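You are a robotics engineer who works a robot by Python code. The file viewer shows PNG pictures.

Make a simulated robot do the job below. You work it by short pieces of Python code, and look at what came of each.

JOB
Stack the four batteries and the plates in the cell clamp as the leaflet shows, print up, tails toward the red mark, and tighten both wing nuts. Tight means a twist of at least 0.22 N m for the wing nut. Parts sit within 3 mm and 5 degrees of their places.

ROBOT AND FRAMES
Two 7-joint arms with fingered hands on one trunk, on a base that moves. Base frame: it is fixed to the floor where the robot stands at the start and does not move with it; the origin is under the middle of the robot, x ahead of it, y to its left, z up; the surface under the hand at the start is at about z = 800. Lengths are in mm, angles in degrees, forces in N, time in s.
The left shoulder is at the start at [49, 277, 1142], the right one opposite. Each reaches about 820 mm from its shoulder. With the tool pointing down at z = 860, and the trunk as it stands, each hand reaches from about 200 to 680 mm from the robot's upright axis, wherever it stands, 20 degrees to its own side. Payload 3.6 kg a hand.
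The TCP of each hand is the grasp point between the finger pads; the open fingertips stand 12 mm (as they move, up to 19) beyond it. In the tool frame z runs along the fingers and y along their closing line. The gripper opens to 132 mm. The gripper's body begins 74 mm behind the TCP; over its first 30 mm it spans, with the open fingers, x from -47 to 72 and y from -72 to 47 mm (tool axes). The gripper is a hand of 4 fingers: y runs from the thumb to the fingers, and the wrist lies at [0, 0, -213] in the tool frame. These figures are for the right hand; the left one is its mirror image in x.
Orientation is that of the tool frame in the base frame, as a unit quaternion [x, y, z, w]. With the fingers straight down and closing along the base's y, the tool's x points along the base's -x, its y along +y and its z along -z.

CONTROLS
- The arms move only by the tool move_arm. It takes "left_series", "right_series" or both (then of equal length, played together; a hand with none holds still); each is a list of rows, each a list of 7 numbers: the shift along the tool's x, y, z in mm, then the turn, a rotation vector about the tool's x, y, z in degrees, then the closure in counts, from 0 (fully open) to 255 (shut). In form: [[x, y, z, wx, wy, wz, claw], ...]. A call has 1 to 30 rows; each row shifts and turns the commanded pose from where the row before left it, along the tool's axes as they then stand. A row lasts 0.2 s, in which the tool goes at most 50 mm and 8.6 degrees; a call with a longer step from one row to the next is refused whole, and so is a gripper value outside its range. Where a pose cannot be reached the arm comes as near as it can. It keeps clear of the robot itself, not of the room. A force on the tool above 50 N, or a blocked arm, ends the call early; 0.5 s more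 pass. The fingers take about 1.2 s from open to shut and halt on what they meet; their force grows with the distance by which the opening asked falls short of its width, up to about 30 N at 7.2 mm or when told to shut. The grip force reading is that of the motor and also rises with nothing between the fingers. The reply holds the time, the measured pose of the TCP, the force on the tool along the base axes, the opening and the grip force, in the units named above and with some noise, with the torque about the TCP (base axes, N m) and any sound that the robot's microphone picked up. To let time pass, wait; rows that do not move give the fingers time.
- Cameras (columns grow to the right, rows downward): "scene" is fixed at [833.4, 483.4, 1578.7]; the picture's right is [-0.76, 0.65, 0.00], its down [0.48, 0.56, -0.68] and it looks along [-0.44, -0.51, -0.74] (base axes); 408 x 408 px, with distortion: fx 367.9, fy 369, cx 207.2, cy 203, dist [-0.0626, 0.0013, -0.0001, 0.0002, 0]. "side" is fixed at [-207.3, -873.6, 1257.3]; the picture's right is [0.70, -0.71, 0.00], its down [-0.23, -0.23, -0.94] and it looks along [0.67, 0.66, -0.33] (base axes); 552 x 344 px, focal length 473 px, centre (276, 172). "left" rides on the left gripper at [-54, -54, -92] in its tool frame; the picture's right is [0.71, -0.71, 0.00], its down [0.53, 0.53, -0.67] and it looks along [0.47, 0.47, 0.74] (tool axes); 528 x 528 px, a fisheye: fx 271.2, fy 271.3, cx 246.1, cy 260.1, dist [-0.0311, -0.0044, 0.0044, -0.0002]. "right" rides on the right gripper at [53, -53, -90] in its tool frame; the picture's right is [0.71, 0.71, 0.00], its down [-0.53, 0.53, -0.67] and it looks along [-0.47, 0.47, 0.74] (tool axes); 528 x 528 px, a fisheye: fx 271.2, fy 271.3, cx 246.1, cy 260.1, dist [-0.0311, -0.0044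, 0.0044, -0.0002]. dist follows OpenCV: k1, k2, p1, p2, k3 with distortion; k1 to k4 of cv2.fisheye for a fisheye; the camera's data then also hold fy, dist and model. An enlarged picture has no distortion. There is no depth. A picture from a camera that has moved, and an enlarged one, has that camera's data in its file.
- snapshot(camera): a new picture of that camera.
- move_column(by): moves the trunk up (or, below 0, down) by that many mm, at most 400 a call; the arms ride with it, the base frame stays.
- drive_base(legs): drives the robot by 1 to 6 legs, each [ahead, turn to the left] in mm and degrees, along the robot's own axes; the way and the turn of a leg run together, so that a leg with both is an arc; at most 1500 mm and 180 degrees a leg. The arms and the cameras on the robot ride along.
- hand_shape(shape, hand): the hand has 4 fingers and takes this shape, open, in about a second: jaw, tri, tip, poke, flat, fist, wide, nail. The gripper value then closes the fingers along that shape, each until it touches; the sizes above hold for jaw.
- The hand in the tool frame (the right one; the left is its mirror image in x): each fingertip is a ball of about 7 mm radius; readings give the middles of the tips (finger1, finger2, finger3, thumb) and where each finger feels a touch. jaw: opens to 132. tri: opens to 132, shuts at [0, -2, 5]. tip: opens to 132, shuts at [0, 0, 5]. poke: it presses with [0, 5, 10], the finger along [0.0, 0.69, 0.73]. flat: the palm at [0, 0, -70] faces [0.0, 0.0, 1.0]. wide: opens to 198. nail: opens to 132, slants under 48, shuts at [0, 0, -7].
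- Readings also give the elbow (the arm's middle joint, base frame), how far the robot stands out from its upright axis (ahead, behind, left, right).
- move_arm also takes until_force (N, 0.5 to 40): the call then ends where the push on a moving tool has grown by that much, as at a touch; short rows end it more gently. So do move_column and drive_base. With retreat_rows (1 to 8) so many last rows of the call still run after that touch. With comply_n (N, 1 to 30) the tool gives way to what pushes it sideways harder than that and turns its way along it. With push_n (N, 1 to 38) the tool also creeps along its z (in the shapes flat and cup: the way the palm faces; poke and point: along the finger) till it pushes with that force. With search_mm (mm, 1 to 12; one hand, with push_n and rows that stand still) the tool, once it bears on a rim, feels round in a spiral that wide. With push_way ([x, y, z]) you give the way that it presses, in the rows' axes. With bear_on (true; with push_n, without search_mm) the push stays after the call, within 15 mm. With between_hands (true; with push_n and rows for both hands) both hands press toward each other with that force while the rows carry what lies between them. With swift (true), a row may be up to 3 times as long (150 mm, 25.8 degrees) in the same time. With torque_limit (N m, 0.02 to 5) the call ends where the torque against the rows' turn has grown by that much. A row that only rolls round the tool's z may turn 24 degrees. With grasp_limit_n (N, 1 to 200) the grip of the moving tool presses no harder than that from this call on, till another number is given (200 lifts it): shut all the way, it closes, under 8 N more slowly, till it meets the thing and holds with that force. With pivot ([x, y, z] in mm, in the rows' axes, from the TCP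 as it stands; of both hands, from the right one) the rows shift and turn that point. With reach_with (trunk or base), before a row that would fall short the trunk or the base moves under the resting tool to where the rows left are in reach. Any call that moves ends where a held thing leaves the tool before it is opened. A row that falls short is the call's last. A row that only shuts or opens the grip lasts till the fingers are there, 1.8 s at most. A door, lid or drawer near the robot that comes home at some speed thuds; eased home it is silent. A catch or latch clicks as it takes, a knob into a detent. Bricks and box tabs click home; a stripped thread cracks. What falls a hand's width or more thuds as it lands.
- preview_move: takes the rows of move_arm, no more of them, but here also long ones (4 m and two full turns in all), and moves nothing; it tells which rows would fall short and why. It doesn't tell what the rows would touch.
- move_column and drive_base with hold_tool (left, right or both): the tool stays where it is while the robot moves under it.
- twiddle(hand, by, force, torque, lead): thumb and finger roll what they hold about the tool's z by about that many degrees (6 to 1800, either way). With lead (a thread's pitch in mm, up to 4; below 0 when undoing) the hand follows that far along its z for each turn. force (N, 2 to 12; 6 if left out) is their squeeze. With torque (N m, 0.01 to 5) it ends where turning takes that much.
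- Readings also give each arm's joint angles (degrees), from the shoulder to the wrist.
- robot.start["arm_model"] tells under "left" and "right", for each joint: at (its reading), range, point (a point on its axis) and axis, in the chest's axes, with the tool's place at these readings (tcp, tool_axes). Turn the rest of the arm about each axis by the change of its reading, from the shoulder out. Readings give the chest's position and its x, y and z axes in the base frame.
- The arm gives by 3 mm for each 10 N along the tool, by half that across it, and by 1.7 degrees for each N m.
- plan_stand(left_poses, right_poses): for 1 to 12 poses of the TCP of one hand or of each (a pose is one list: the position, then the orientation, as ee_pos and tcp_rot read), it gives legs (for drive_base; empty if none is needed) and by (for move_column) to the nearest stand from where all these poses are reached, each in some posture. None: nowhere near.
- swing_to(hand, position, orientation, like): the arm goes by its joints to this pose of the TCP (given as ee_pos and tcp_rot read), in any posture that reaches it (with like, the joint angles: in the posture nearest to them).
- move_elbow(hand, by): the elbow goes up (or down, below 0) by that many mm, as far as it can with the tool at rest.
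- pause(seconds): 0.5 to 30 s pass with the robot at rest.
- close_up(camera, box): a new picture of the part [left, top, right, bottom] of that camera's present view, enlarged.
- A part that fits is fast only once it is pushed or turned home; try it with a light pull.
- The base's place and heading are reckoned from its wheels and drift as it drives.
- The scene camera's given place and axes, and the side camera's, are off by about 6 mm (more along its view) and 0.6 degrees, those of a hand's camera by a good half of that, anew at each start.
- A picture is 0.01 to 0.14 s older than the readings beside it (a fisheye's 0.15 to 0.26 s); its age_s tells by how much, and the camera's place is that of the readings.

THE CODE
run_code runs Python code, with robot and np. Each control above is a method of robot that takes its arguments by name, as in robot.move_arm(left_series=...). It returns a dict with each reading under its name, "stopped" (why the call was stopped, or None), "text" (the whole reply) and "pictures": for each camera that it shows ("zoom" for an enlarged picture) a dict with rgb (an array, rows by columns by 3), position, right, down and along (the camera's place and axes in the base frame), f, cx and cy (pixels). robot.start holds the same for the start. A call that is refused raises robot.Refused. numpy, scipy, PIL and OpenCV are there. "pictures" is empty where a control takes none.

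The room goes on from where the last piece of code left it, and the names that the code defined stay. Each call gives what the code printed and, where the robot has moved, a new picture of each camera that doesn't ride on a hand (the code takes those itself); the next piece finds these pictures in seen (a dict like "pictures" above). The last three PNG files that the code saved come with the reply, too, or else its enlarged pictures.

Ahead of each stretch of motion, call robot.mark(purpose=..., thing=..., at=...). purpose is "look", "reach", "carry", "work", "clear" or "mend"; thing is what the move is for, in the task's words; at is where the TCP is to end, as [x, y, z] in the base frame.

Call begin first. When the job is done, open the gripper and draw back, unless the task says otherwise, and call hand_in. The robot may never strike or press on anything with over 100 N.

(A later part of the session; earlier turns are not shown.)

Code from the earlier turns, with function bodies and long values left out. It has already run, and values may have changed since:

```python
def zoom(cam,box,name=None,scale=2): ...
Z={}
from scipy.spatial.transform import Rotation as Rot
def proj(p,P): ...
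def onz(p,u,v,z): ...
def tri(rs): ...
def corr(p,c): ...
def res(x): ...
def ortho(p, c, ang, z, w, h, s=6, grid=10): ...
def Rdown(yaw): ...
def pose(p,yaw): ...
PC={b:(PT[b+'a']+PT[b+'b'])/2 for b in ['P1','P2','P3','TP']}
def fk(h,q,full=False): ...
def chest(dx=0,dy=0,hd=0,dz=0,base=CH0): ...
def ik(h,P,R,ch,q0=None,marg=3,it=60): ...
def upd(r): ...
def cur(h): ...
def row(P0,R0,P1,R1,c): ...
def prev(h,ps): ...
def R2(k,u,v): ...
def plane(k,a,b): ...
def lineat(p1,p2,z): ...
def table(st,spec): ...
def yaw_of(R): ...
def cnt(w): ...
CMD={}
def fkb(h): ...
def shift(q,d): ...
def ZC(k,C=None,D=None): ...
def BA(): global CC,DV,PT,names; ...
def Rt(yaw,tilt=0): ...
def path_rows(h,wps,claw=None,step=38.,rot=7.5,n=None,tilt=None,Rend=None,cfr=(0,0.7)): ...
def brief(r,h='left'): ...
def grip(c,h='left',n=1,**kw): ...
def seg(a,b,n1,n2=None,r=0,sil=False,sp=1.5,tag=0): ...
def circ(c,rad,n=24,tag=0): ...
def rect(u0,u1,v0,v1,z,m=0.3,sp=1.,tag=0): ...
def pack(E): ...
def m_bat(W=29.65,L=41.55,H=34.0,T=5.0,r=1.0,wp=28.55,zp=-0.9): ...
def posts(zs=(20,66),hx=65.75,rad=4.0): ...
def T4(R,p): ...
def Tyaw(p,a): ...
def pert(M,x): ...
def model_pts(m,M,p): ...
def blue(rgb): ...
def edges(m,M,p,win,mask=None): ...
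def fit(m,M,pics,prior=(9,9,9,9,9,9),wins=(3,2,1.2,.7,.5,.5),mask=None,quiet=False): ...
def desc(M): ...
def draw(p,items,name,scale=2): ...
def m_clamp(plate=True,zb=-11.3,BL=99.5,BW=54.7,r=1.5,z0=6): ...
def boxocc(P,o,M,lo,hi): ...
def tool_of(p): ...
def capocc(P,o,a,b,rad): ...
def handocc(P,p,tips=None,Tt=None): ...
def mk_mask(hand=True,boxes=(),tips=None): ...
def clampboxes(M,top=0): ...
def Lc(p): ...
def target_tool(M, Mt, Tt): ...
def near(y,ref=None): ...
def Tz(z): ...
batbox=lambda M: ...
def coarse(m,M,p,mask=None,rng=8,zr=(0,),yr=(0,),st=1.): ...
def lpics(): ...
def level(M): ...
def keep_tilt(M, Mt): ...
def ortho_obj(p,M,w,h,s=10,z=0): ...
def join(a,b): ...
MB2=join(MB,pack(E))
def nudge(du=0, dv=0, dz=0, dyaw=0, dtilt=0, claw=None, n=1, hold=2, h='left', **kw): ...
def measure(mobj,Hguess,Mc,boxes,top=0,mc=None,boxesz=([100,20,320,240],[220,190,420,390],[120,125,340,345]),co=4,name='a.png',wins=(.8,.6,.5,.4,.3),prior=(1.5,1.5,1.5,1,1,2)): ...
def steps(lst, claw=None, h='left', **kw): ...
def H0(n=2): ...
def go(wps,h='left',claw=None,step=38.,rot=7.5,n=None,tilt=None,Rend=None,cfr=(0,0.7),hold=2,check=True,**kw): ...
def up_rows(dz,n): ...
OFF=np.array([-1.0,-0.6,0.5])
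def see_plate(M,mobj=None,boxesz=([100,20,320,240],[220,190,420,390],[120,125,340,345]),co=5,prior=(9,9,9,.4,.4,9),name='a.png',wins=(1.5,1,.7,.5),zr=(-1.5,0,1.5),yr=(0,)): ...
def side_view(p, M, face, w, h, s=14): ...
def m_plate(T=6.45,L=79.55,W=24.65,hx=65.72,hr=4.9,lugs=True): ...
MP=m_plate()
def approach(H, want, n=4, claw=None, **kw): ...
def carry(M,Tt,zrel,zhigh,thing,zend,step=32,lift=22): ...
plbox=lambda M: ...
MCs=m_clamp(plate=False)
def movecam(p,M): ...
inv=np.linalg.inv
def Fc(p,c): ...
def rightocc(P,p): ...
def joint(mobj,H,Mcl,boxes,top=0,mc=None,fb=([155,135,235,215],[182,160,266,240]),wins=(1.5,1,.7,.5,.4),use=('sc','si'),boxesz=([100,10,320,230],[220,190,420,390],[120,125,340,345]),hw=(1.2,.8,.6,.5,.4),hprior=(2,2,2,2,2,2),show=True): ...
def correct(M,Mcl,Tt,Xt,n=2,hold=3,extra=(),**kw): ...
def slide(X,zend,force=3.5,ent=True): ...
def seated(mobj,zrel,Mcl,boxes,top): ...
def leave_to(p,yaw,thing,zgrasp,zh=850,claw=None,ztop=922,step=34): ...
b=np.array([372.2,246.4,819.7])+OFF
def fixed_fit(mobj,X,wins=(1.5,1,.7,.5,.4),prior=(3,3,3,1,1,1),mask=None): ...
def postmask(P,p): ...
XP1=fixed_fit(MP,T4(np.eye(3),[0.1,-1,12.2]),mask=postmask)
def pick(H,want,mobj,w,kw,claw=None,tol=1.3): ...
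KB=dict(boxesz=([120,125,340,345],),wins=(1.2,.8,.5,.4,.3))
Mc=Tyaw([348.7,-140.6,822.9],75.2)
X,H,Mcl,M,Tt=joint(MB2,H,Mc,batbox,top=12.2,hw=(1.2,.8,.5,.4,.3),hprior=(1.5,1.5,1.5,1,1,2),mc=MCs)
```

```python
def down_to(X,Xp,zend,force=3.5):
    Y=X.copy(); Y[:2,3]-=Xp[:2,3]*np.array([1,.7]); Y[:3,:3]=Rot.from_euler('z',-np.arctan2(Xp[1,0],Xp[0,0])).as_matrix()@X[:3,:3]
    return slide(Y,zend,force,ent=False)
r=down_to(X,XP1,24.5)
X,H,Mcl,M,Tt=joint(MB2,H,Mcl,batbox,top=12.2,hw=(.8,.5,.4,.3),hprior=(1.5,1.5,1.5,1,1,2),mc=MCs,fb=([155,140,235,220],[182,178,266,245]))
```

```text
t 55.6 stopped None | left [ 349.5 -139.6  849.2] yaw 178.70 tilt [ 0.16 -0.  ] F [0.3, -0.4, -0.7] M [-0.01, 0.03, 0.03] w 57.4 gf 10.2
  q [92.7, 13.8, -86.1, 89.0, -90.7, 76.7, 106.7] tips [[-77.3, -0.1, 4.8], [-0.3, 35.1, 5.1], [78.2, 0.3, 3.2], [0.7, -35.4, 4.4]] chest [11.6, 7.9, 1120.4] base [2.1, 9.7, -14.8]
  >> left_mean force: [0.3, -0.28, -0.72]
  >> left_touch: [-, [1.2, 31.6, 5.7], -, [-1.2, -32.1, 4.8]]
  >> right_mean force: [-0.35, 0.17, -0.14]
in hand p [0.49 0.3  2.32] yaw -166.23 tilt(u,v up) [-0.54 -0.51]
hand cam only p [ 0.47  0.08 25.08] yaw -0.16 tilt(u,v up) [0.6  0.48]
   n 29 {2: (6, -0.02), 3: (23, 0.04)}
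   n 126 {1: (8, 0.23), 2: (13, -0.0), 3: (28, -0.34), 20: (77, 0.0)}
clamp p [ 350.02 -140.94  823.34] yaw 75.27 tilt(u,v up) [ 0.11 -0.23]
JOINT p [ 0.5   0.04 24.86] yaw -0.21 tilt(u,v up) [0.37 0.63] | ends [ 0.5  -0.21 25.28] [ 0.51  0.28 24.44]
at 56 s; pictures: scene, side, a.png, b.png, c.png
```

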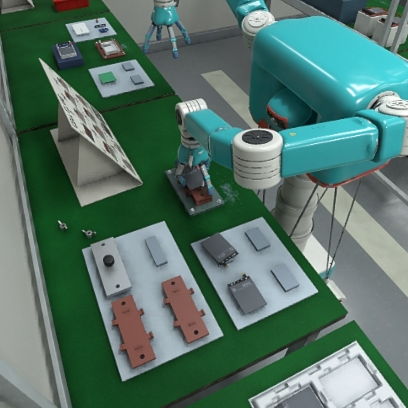

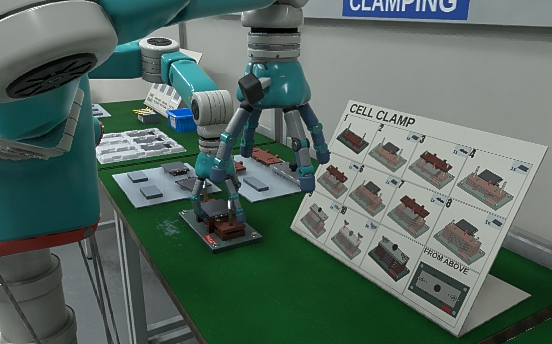

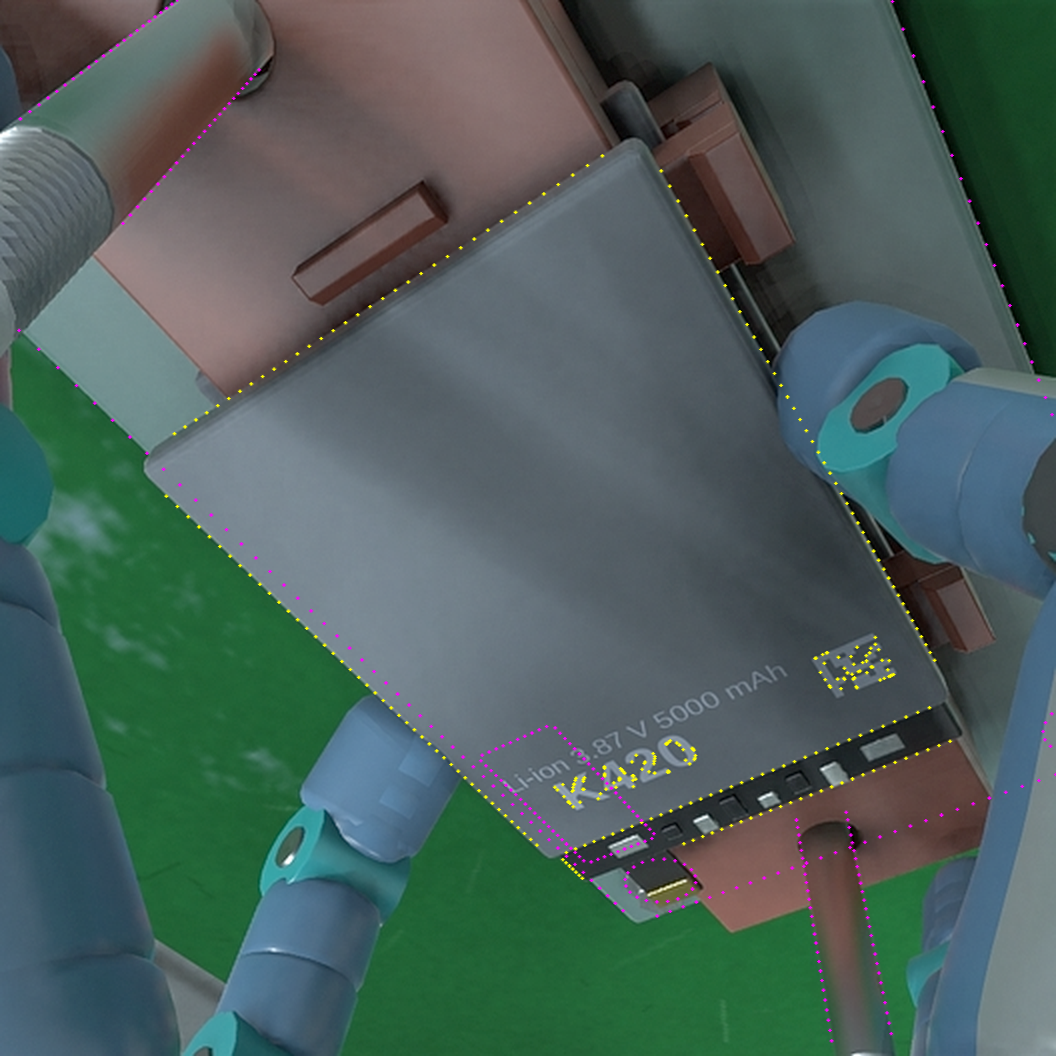

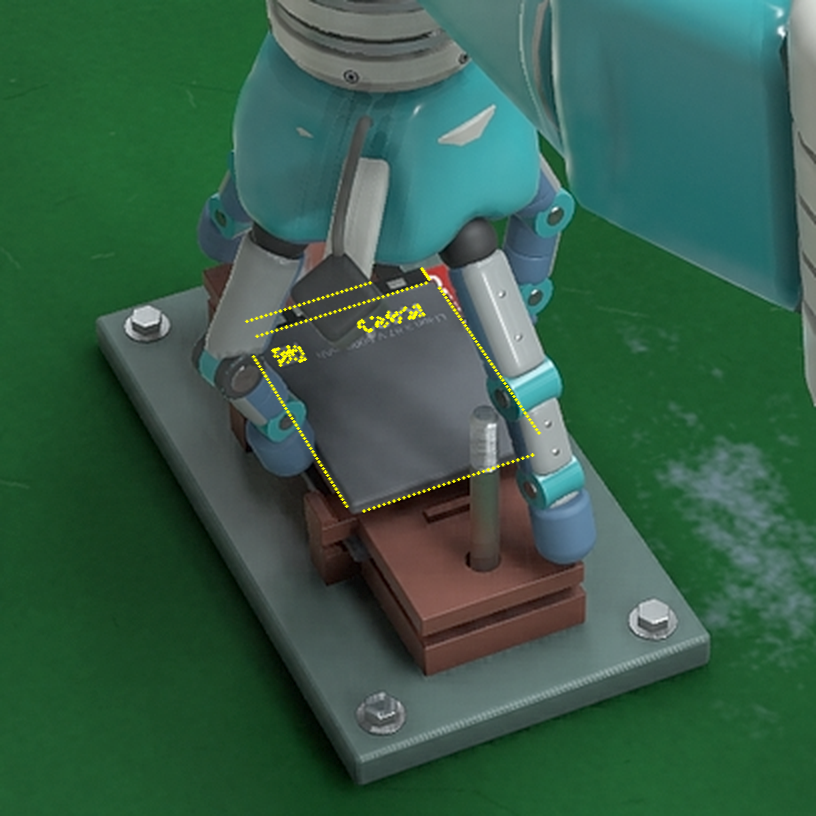

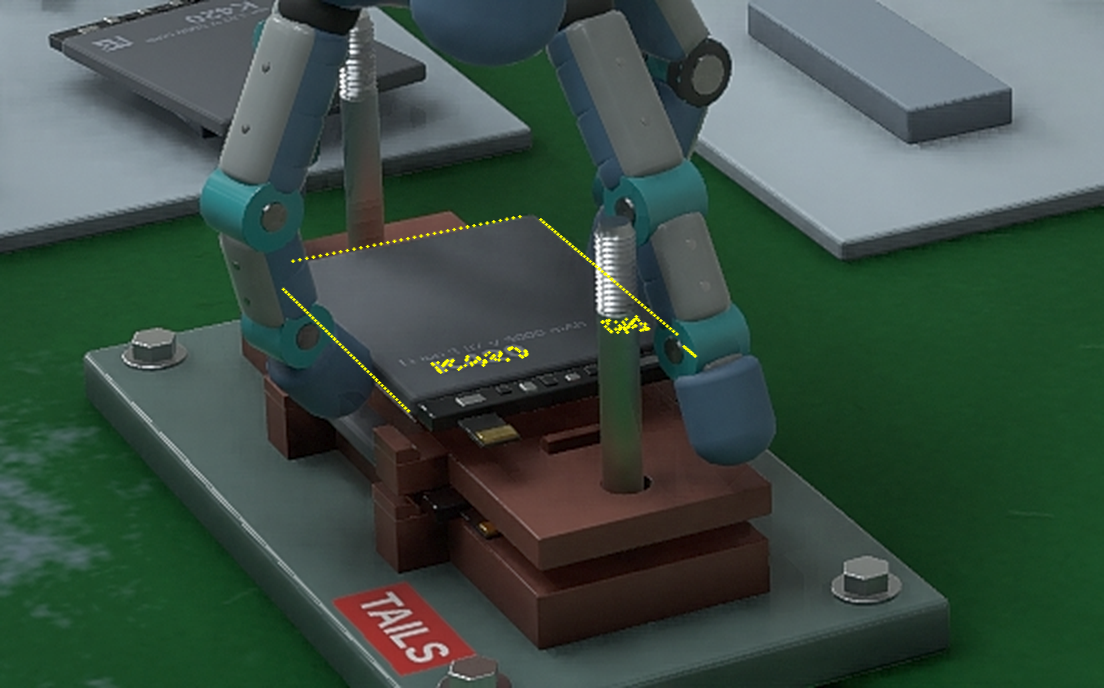

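```python
def set_bat(X,Xp,thing):
    du,dv=Xp[0,3]-X[0,3],Xp[1,3]*.85-X[1,3]; dy=np.degrees(np.arctan2(Xp[1,0],Xp[0,0])-np.arctan2(X[1,0],X[0,0]))
    D=X[2,3]-(Xp[2,3]+7.6); n=int(np.ceil(D/0.75))
    r=steps([(du,dv,-D/n,dy)]+[(0,0,-D/n)]*(n-1)+[(0,0,0)],until_force=1.5)
    return r
def release(thing,w1,w2):
    P,R=cur('left'); robot.mark(purpose='clear',thing=thing,at=[P[0],P[1],905])
    return steps([(0,0,0,0,0,cnt(w1)),(0,0,0,0,0,cnt(w2))])
set_bat(X,XP1,'second battery')
M,H,Mcl,Tt,pf=measure(MB2,H,Mcl,batbox,top=12.2,mc=MCs,co=2)
Xn=inv(Mcl)@M
if np.abs(Xn[:2,3]-XP1[:2,3]).max()<1.2 and Xn[2,3]<XP1[2,3]+10:
    release('second battery',60,73)
    M,H,Mcl,Tt,pf=seated(MB2,17.15,Mcl,batbox,12.2)
Z['si_12']=zoom('side',[190,190,255,240],'b.png')
```

```text
t 57.4 stopped None | left [ 349.6 -140.8  845.6] yaw 178.70 tilt [ 0.16 -0.  ] F [0.0, -0.6, -0.5] M [0.05, -0.01, 0.02] w 57.4 gf 10.0
  q [92.4, 13.4, -86.4, 88.4, -90.9, 76.4, 106.3] tips [[-77.3, -0.1, 4.8], [-0.3, 35.1, 5.1], [78.2, 0.3, 3.2], [0.7, -35.4, 4.4]] chest [11.5, 7.9, 1120.4] base [2.1, 9.7, -14.8]
  >> left_touch: [[-77.4, 0.6, 10.0], [1.1, 30.6, 4.6], -, [-0.4, -32.1, 5.5]]
   n 52 mad 0.06 {1: (8, -0.03), 2: (18, 0.04), 3: (26, -0.02)}
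   n 211 mad 0.04 {1: (5, 0.24), 2: (18, 0.02), 4: (25, -0.14), 5: (7, -0.13), 6: (36, 0.04), 20: (120, -0.0)}
   n 281 mad 0.04 {1: (29, 0.04), 2: (29, -0.0), 3: (35, 0.03), 4: (25, -0.14), 5: (7, -0.1), 6: (36, 0.04), 20: (120, 0.0)}
held p [ 350.5  -141.14  843.39] yaw 74.90 tilt(u,v up) [0.46 0.32] 
in hand p [0.52 0.32 2.35] yaw -166.23 tilt(u,v up) [-0.5  -0.52]
   n 152 mad 0.03 {7: (40, 0.0), 9: (13, -0.31), 11: (6, 0.1), 12: (34, 0.03), 13: (33, -0.02), 15: (26, -0.23)}
   n 51 mad 0.06 {8: (38, 0.02), 11: (5, -0.0), 14: (4, -0.12), 15: (4, -0.13)}
   n 107 mad 0.03 {7: (41, 0.01), 8: (36, -0.01), 11: (9, 0.03), 12: (13, -0.02), 14: (4, -0.08), 15: (4, -0.37)}
clamp p [ 349.26 -140.76  822.38] yaw 75.05 tilt(u,v up) [-0.1  -0.18]
HELD IN CLAMP p [-0.08 -1.36 21.01] yaw -0.15 tilt(u,v up) [0.56 0.49]
t 58.9 stopped None | left [ 349.8 -139.1  843.8] yaw 178.70 tilt [ 0.16 -0.  ] F [0.2, -0.1, -0.4] M [-0.01, 0.0, 0.0] w 72.0 gf 0.1
  q [92.3, 13.5, -86.5, 88.5, -91.0, 76.3, 106.4] tips [[-93.0, -0.3, -6.1], [0.2, 42.5, 5.0], [93.8, 0.0, -6.5], [-0.3, -43.1, 5.6]] chest [11.6, 7.9, 1120.4] base [2.1, 9.7, -14.8]
  >> left_mean force: [-0.07, -0.08, 0.3]
  >> right_mean force: [-0.14, 0.1, -0.03]
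   n 79 mad 0.04 {1: (10, -0.04), 2: (37, 0.06), 3: (32, -0.02)}
   n 230 mad 0.03 {1: (6, 0.22), 2: (34, -0.0), 4: (27, -0.14), 5: (7, -0.1), 6: (36, 0.04), 20: (120, -0.0)}
   n 310 mad 0.03 {1: (46, 0.07), 2: (46, -0.02), 3: (28, 0.01), 4: (27, -0.14), 5: (7, -0.08), 6: (36, 0.04), 20: (120, -0.0)}
held p [ 349.94 -141.25  840.06] yaw 75.60 tilt(u,v up) [0.5  0.32] 
in hand p [ 0.81 -0.14  4.81] yaw -166.83 tilt(u,v up) [-0.58 -0.41]
   n 170 mad 0.07 {2: (25, -0.07), 7: (43, 0.01), 9: (9, -0.15), 11: (10, 0.03), 12: (31, 0.06), 13: (27, -0.07), 15: (25, -0.3)}
   n 73 mad 0.07 {2: (5, -0.09), 8: (37, -0.03), 11: (9, -0.02), 14: (3, -0.08), 15: (6, -0.04), 16: (13, 0.1)}
   n 145 mad 0.03 {2: (14, -0.02), 7: (40, 0.03), 8: (34, -0.01), 11: (25, 0.02), 12: (10, 0.01), 14: (3, -0.09), 15: (6, -0.09), 16: (13, 0.09)}
clamp p [ 348.44 -141.    822.52] yaw 75.18 tilt(u,v up) [-0.09 -0.14]
HELD IN CLAMP p [ 0.12 -1.56 17.53] yaw 0.43 tilt(u,v up) [0.59 0.46]
at 59 s; pictures: scene, side, a.png, b.png
```

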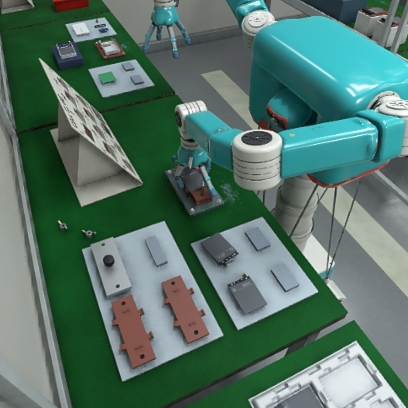

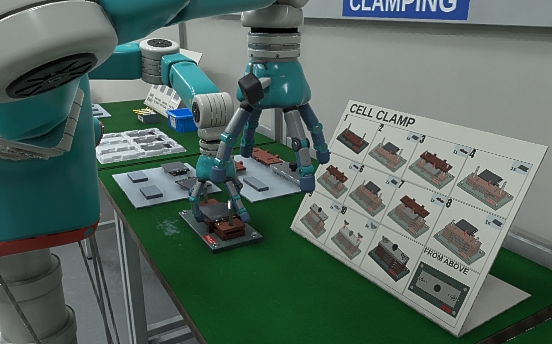

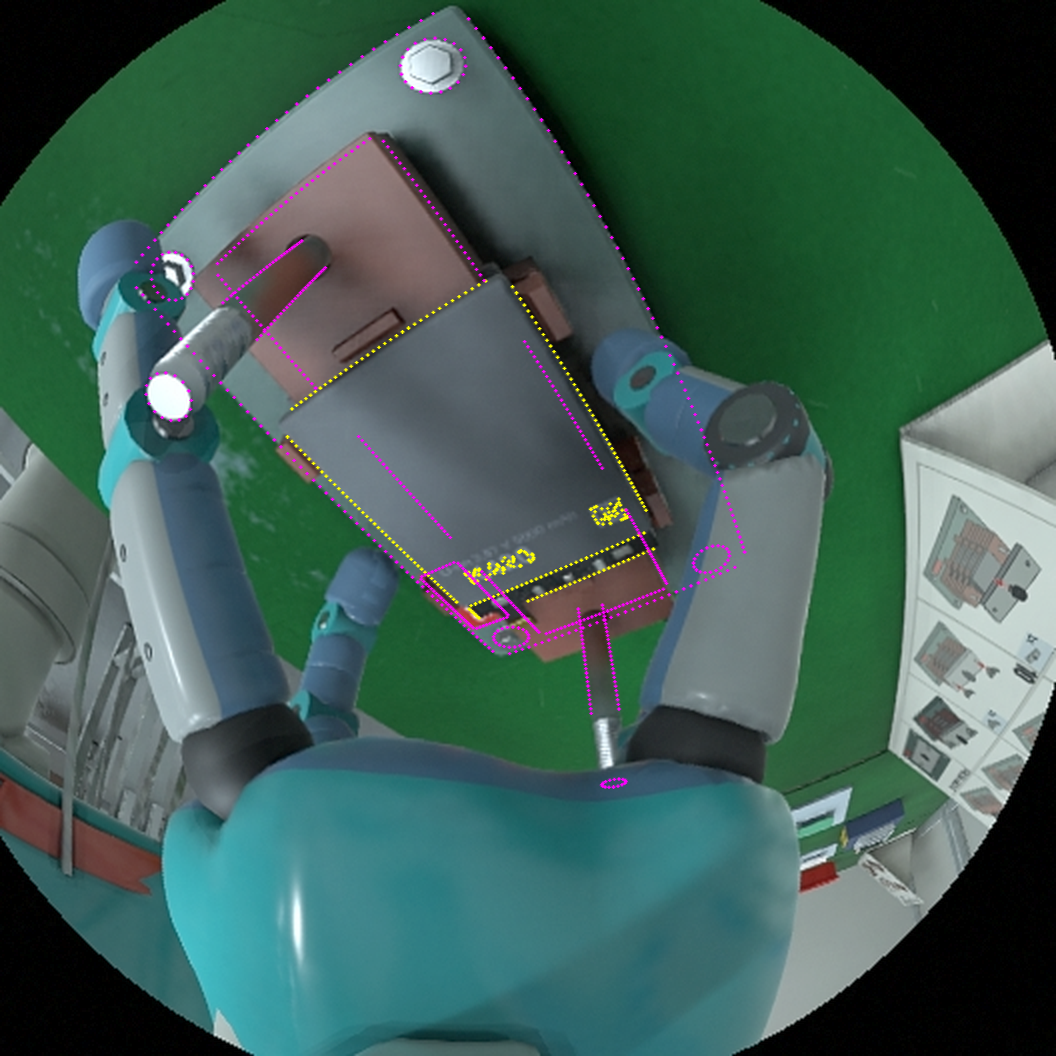

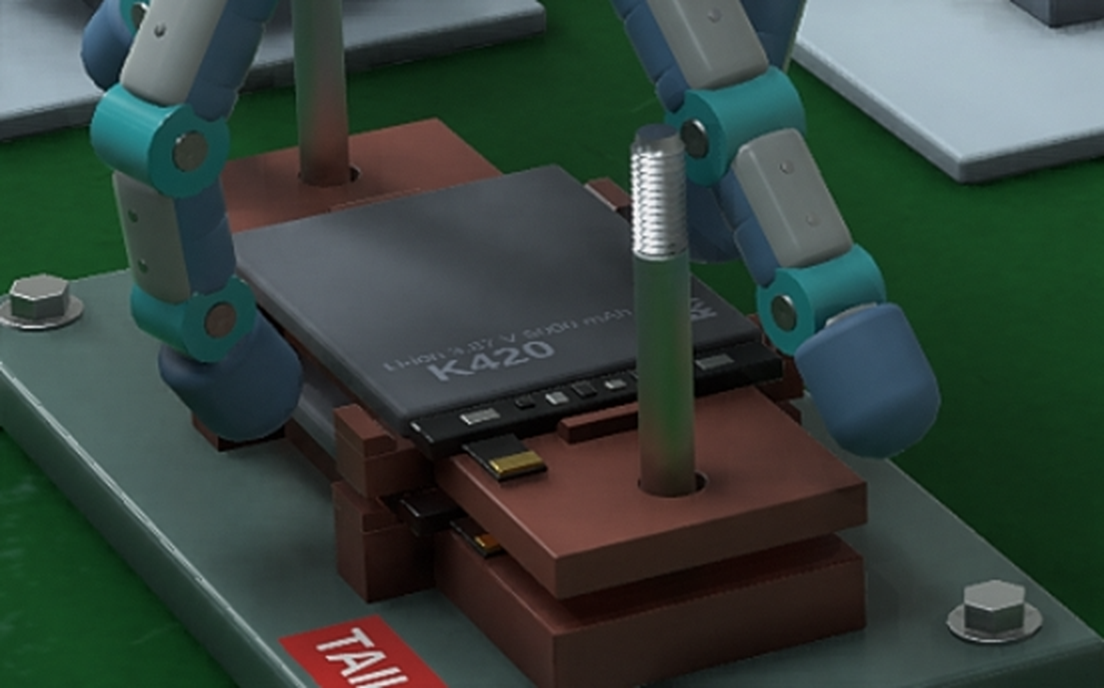

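```python
b=PC['P2'][:3,3]+OFF+[0,-0.5,0.5]
leave_to(b,182.2,'second plate',824,claw=cnt(66))
M,H,Tt=see_plate(Tyaw(b,75.2),MP,co=6,prior=(9,9,9,1,1,9))
XB2=fixed_fit(MB2,T4(np.eye(3),[0.1,-1.4,17.2]),mask=postmask,wins=(1,.7,.5,.4))
```

```text
t 62.9 stopped None | left [612.5 154.8 849.6] yaw -177.89 tilt [0.08 0.08] F [0.7, 0.2, 0.4] M [0.01, 0.0, -0.01] w 64.6 gf 0.1
  q [79.7, 53.4, -83.1, 75.8, -86.2, 76.2, 54.9] tips [[-96.1, -0.3, -9.5], [0.3, 39.3, 6.1], [95.0, 0.2, -8.1], [-0.4, -39.1, 5.2]] chest [11.6, 8.0, 1120.8] base [2.1, 9.7, -14.8]
  >> left_mean force: [0.19, -0.14, 0.25]
  >> right_mean force: [-0.3, 0.1, 0.32]
   n 161 mad 0.04 {1: (40, 0.0), 2: (34, 0.03), 3: (47, -0.0), 5: (40, 0.13)}
   n 137 mad 0.02 {1: (28, 0.01), 2: (28, 0.16), 4: (43, 0.0), 6: (38, -0.04)}
   n 201 mad 0.03 {1: (73, 0.02), 2: (40, 0.06), 4: (43, 0.02), 5: (7, 0.18), 6: (38, -0.07)}
part p [614.83 154.69 823.09] yaw 75.05 tilt(u,v up) [0.39 0.14] 
in tool p [-0.52 -1.88 27.33] yaw -162.78 tilt(u,v up) [-0.31 -0.  ] 
tool [613.03 154.04 850.42]
   n 304 mad 0.13 {1: (46, 0.16), 2: (42, 0.09), 3: (28, 0.17), 4: (27, -0.14), 5: (7, 0.37), 6: (36, 0.05), 20: (118, -0.04)}
   n 198 mad 0.07 {1: (38, 0.06), 2: (30, 0.13), 3: (35, -0.0), 5: (7, -0.48), 20: (88, -0.0)}
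FIXED p [ 0.21 -1.38 17.29] yaw 0.71 tilt(u,v up) [-0.01  0.14]
at 63 s; pictures: scene, side, a.png, b.png, c.png
```

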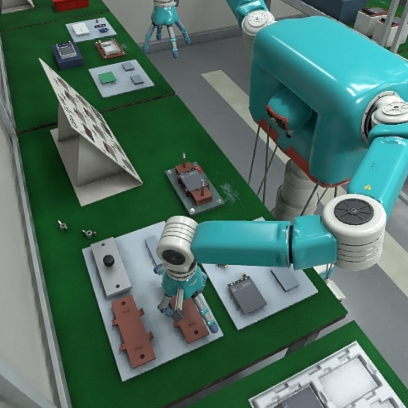

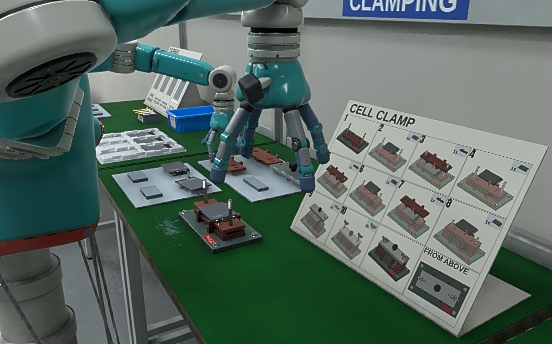

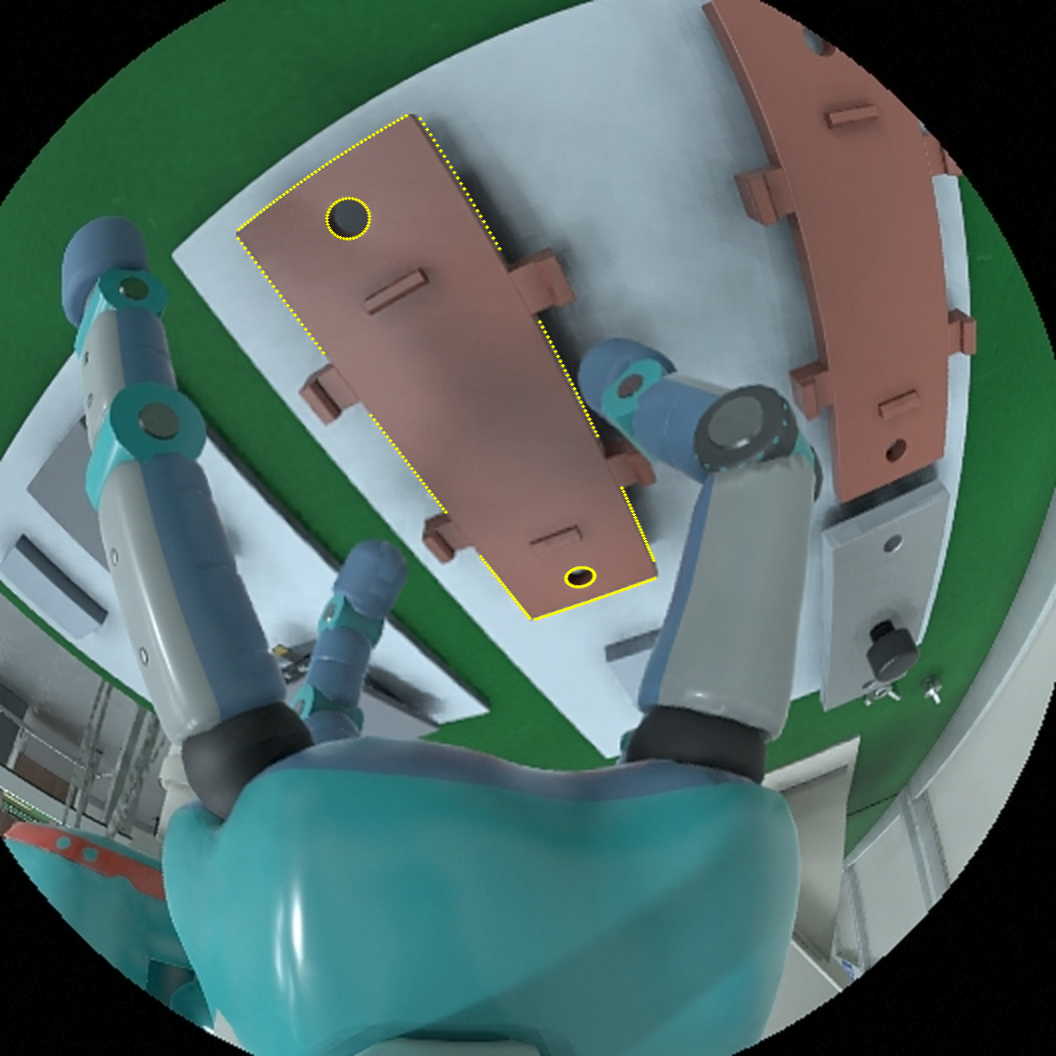

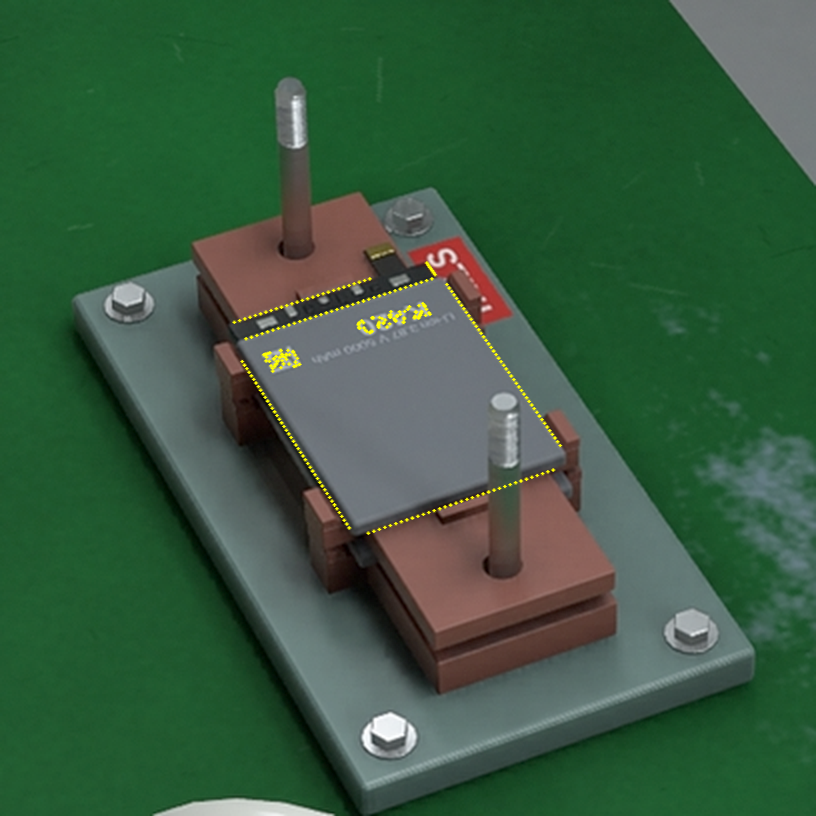

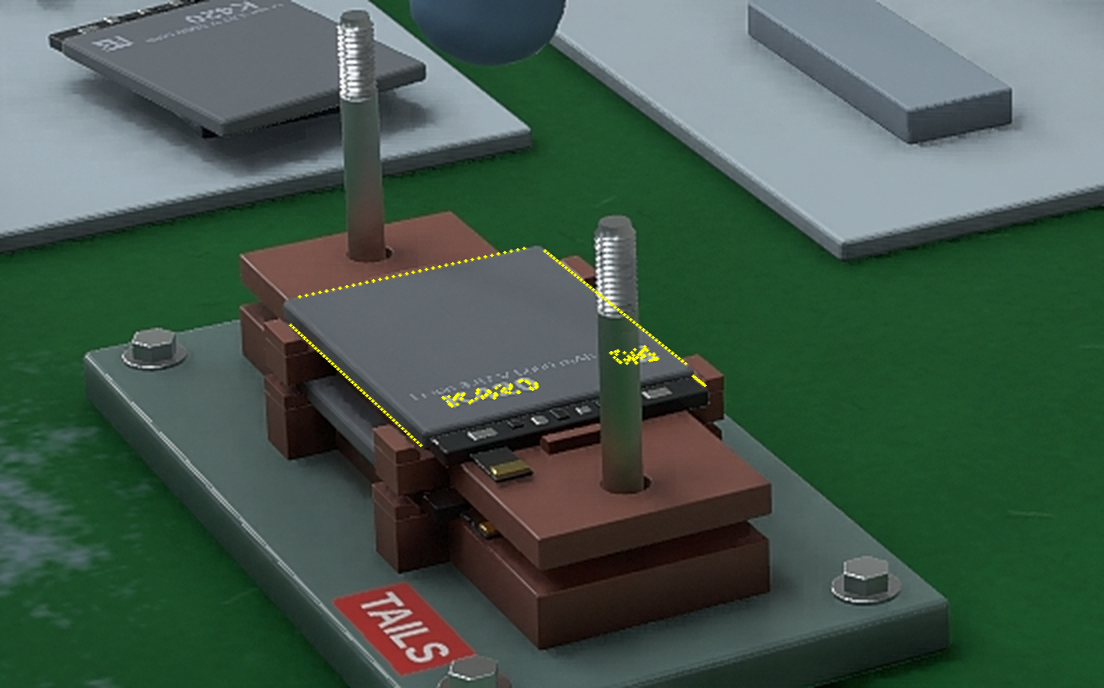

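```python
def approach(H,want,n=4,claw=None,**kw):
    d=H[:3,3]-np.array(want); c=CMD['left']['claw'] if claw is None else claw
    w=np.array([1.]*(n-1)+[.5]); w/=w.sum(); rows=[]
    for i in range(n):
        f=0.5 if i<2 else 0
        rows.append([float(d[0]*f),float(d[1]*f),float(d[2]*w[i]),0,0,0,c])
    r=upd(robot.move_arm(left_series=rows+[[0,0,0,0,0,0,c]]*2,**kw)); CMD['left']['claw']=c; brief(r); return r
def pick(H,want,mobj,w,kw,claw=None,tol=1.8):
    approach(H,want,claw=claw,until_force=3)
    H1=H.copy(); H1[:3,3]=want
    pf=Lc(robot.snapshot(camera='left')['pictures']['left'])
    M,H,Tt=see_plate(tool_of(pf)@H1,mobj,co=2,prior=(9,9,9,1,1,9),**kw)
    e=H[:3,3]-want
    if abs(e[2])>1.2 or np.abs(e).max()>tol:
        c=CMD['left']['claw']; r=upd(robot.move_arm(left_series=[[float(e[0]*.7),float(e[1]*.7),float(e[2]*.7),0,0,0,c]])); brief(r)
    r=grip(cnt(w),n=4,grasp_limit_n=10)
    return see_plate(M,mobj,co=2,yr=(0,1,2,3,4,5),prior=(9,9,9,2,2,9),**kw)
M,H,Tt=pick(H,np.array([0.6,0.5,2.4]),MP,45,{})
if abs(H[2,3]-2.4)<1.5 and abs(np.degrees(H[2,0]))<2:
    Mc=Tyaw([348.2,-140.4,823.3],75.1)
    carry(M,Tt,82,918,'second plate',853)
    X,H,Mcl,M,Tt=joint(MP,H,Mc,plbox,top=17.2,mc=MCs)
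```

```text
t 64.6 stopped None | left [614.4 156.1 824.6] yaw -177.89 tilt [ 0. -0.] F [0.0, 0.2, -0.6] M [0.01, 0.02, -0.01] w 64.6 gf 0.1
  q [77.5, 51.7, -83.7, 73.6, -87.3, 74.0, 53.9] tips [[-96.1, -0.3, -9.5], [0.3, 39.3, 6.1], [95.0, 0.2, -8.1], [-0.4, -39.1, 5.2]] chest [11.6, 8.0, 1120.8] base [2.1, 9.7, -14.8]
  >> left_mean force: [0.2, -0.12, -0.25]
  >> right_mean force: [-0.13, 0.46, -0.02]
   n 157 mad 0.04 {1: (25, -0.02), 2: (45, 0.02), 3: (47, -0.01), 5: (40, 0.15)}
   n 130 mad 0.03 {1: (25, 0.01), 2: (34, 0.06), 4: (31, -0.0), 6: (40, -0.08)}
   n 211 mad 0.04 {1: (66, 0.03), 2: (44, 0.04), 4: (31, 0.01), 5: (30, 0.18), 6: (40, -0.07)}
part p [612.73 154.44 821.85] yaw 75.07 tilt(u,v up) [0.3  0.17] 
in tool p [0.57 0.87 2.51] yaw -162.81 tilt(u,v up) [-0.2   0.05] 
tool [613.58 155.03 824.36]
t 66.4 stopped None | left [615.4 155.3 826.4] yaw -177.89 tilt [ 0. -0.] F [0.9, 0.7, 0.3] M [-0.04, -0.02, -0.01] w 48.3 gf 10.2
  q [77.6, 51.8, -83.6, 73.7, -87.2, 74.0, 53.9] tips [[-86.3, 0.1, 0.0], [0.2, 29.9, 5.1], [86.5, 0.3, -1.5], [-0.2, -30.0, 5.4]] chest [11.6, 8.0, 1120.8] base [2.1, 9.7, -14.8]
  >> left_mean force: [0.13, -0.14, 0.17]
  >> left_touch: [[-82.9, 1.1, 1.9], [1.4, 25.8, 5.1], [83.1, -1.4, 3.0], [-1.5, -25.1, 5.8]]
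  >> right_mean force: [0.0, 0.08, 0.16]
   n 120 mad 0.04 {1: (15, -0.0), 2: (30, 0.01), 3: (35, -0.01), 5: (40, 0.17)}
   n 99 mad 0.03 {1: (27, -0.02), 2: (9, 0.12), 4: (23, 0.02), 6: (40, -0.1)}
   n 170 mad 0.03 {1: (50, -0.0), 2: (19, 0.03), 4: (23, 0.03), 5: (38, 0.16), 6: (40, -0.06)}
part p [614.91 154.59 823.9 ] yaw 77.80 tilt(u,v up) [0.36 0.46] 
in tool p [0.54 0.72 3.08] yaw -165.54 tilt(u,v up) [-0.33 -0.33] 
tool [615.62 155.16 826.98]
t 70.3 stopped None | left [ 349.3 -140.3  907.7] yaw 179.84 tilt [-0.16  0.  ] F [-0.8, -0.6, -0.8] M [0.01, 0.02, 0.0] w 48.2 gf 9.9
  q [97.1, 16.0, -81.7, 90.2, -85.7, 80.9, 107.4] tips [[-86.7, -0.7, -1.4], [0.2, 29.9, 5.1], [85.9, 0.0, -1.0], [-0.2, -30.0, 5.4]] chest [10.8, 7.5, 1125.9] base [2.1, 9.7, -14.8]
  >> left_mean force: [0.45, -0.51, -0.84]
  >> left_touch: [[-81.4, 1.5, 1.2], [0.8, 26.0, 5.2], [84.0, -0.4, 3.7], [-0.7, -26.8, 5.2]]
  >> right_mean force: [0.05, -0.16, 0.17]
in hand p [1.03 0.8  3.43] yaw -165.70 tilt(u,v up) [-1.23 -0.47]
hand cam only p [-0.65  0.07 82.1 ] yaw 0.47 tilt(u,v up) [1.13 0.56]
   n 117 {1: (8, 0.24), 2: (35, 0.07), 3: (37, 0.0), 5: (37, -0.15)}
   n 191 {1: (29, 0.08), 2: (14, 0.24), 3: (22, -0.01), 4: (46, 0.02), 5: (40, -0.2), 6: (40, -0.18)}
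clamp p [ 348.34 -139.67  824.37] yaw 75.10 tilt(u,v up) [-0.01 -0.09]
JOINT p [-0.57 -0.13 80.94] yaw 0.49 tilt(u,v up) [1.2  0.64] | ends [-0.58  0.44 82.32] [-0.55 -0.69 79.56]
at 70 s; pictures: scene, side, a.png, b.png, c.png
```

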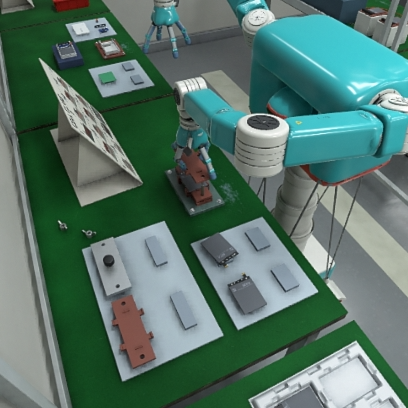

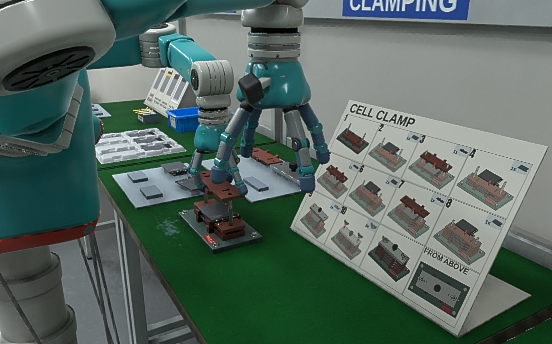

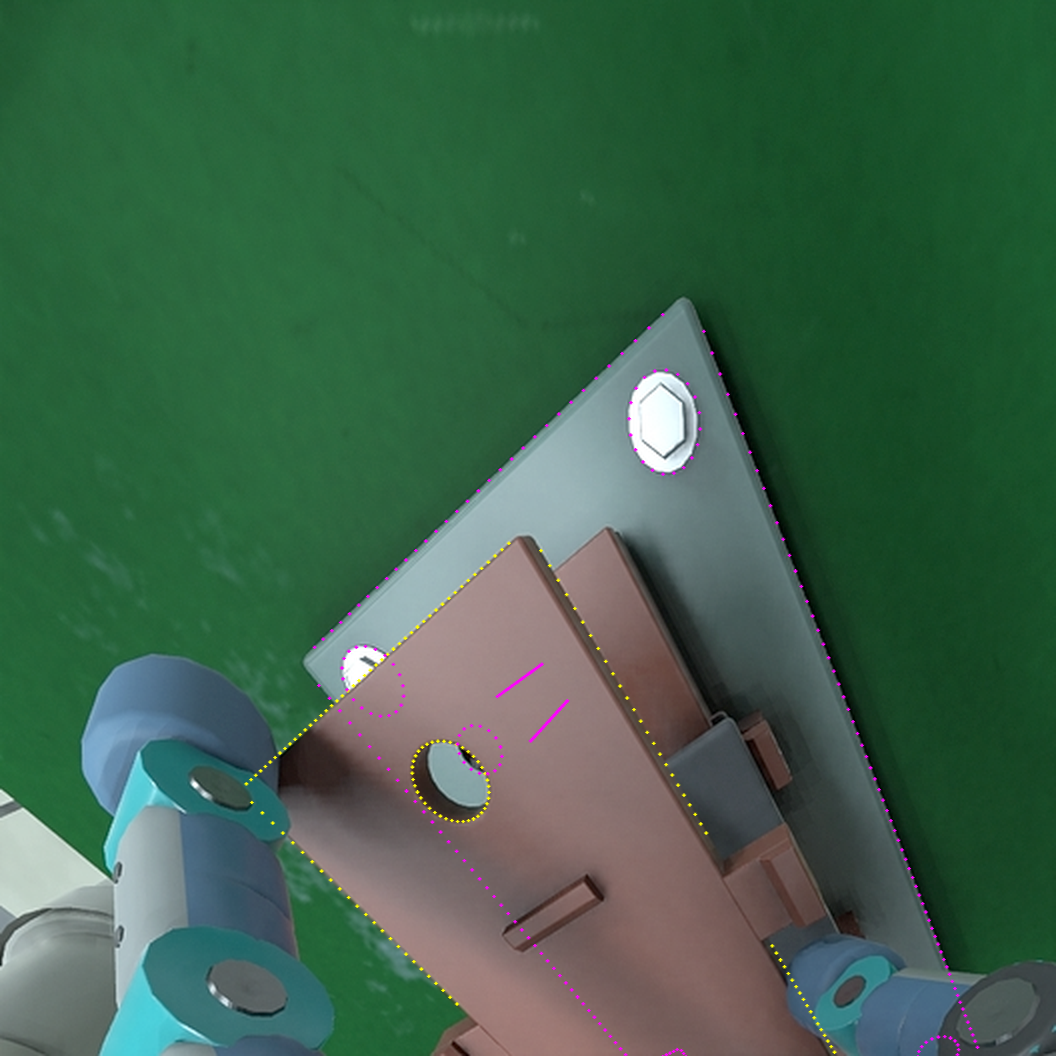

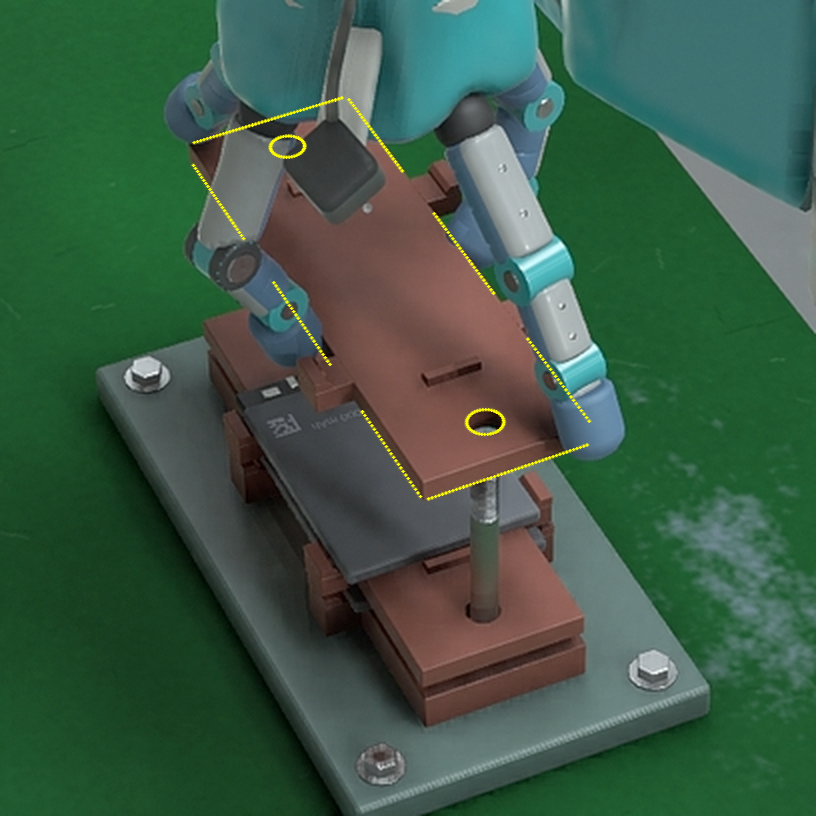

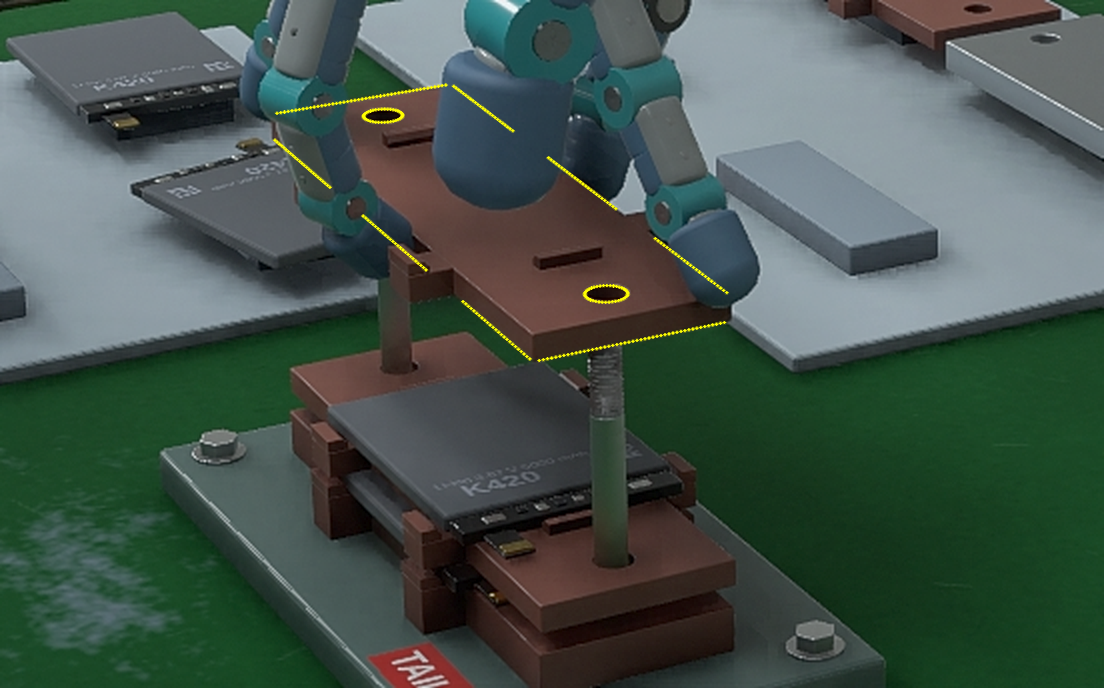

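```python
def thread(X,H,Mcl,M,Tt,top,zend,mobj=None,boxes=None,zh=76.7):
    mobj=mobj or MP; boxes=boxes or plbox
    correct(M,Mcl,Tt,Tz(zh))
    X,H,Mcl,M,Tt=joint(mobj,H,Mcl,boxes,top=top,mc=MCs,show=False)
    e=[np.linalg.norm((X@[s*65.72,0,0,1])[:2]-[s*65.72,0]) for s in (1,-1)]
    if max(e)>1.3: print('too far off',e); return None,X,H,Mcl,M,Tt
    r=slide(X,zend)
    M,H,Mcl,Tt,pf=measure(mobj,H,Mcl,boxes,top=top,mc=MCs,wins=(1.2,.8,.6,.5,.4),prior=(2,2,2,2,2,2))
    return r,inv(Mcl)@M,H,Mcl,M,Tt
r,X,H,Mcl,M,Tt=thread(X,H,Mcl,M,Tt,17.2,26.9)
Z['si_12']=zoom('side',[185,180,262,245],'b.png')
```

```text
t 71.4 stopped None | left [ 348.7 -139.9  902.9] yaw 179.03 tilt [ 0.31 -1.3 ] F [-1.2, -1.0, -0.8] M [0.01, -0.02, 0.02] w 48.2 gf 9.9
  q [96.4, 16.5, -82.0, 91.5, -87.1, 79.5, 107.4] tips [[-86.7, -0.7, -1.4], [0.2, 29.9, 5.1], [85.9, 0.0, -1.0], [-0.2, -30.0, 5.4]] chest [10.8, 7.5, 1125.9] base [2.1, 9.7, -14.8]
  >> left_mean force: [-0.07, -0.22, -0.96]
  >> left_touch: [[-81.3, 0.9, 0.9], [1.3, 26.2, 4.8], [84.3, 0.2, 3.5], [-1.1, -26.4, 5.3]]
  >> right_mean force: [0.18, 0.15, 0.07]
in hand p [1.05 0.78 3.33] yaw -165.69 tilt(u,v up) [-1.33 -0.56]
hand cam only p [-0.75 -0.03 77.16] yaw -0.25 tilt(u,v up) [0.1  0.08]
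   n 120 {1: (8, 0.26), 2: (36, 0.04), 3: (37, -0.01), 4: (2, 0.65), 5: (37, -0.16)}
   n 190 {1: (28, 0.09), 2: (14, 0.23), 3: (21, 0.04), 4: (47, 0.07), 5: (40, -0.13), 6: (40, -0.24)}
clamp p [ 348.24 -140.95  823.18] yaw 75.25 tilt(u,v up) [ 0.01 -0.03]
JOINT p [-0.6  -0.09 76.52] yaw -0.20 tilt(u,v up) [0.09 0.09] | ends [-0.6  -0.32 76.63] [-0.6   0.14 76.42]
t 75.0 stopped None | left [ 350.8 -138.6  853.6] yaw 179.03 tilt [ 0.31 -1.3 ] F [0.2, -0.3, -1.5] M [-0.01, -0.02, 0.0] w 48.2 gf 10.0
  q [92.2, 14.5, -86.0, 90.0, -91.5, 75.7, 107.5] tips [[-86.7, -0.7, -1.4], [0.2, 29.9, 5.1], [85.9, 0.0, -1.0], [-0.2, -30.0, 5.4]] chest [10.8, 7.5, 1125.9] base [2.1, 9.7, -14.8]
  >> left_mean force: [0.51, -0.26, -0.72]
  >> left_touch: [[-80.6, 0.9, 1.4], [1.0, 26.4, 4.8], [84.1, 1.1, 3.9], [-1.5, -25.8, 5.2]]
  >> right_mean force: [-0.3, 0.01, 0.09]
   n 106 mad 0.06 {1: (13, 0.08), 2: (28, 0.01), 3: (35, -0.07), 5: (30, 0.03)}
   n 81 mad 0.03 {1: (27, -0.0), 2: (8, 0.12), 4: (16, 0.01), 6: (30, 0.02)}
   n 143 mad 0.04 {1: (49, 0.02), 2: (18, 0.01), 4: (16, 0.01), 5: (29, 0.05), 6: (31, 0.04)}
held p [ 349.47 -140.36  849.5 ] yaw 75.09 tilt(u,v up) [-0.06  0.4 ] 
in hand p [0.98 0.76 3.61] yaw -165.74 tilt(u,v up) [-1.15 -0.91]
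   n 129 mad 0.03 {7: (24, -0.01), 9: (13, -0.13), 11: (8, 0.02), 12: (37, 0.02), 13: (27, -0.01), 15: (20, -0.29)}
   n 20 mad 0.06 {8: (17, -0.05), 11: (2, -0.07), 12: (1, -0.03)}
   n 74 mad 0.03 {7: (23, -0.0), 8: (17, 0.0), 9: (3, -0.12), 11: (16, -0.0), 12: (15, -0.04)}
clamp p [ 349.23 -140.38  821.85] yaw 75.30 tilt(u,v up) [-0.19 -0.08]
HELD IN CLAMP p [-0.02 -0.26 27.65] yaw -0.21 tilt(u,v up) [0.13 0.48]
at 75 s; pictures: scene, side, a.png, b.png
```

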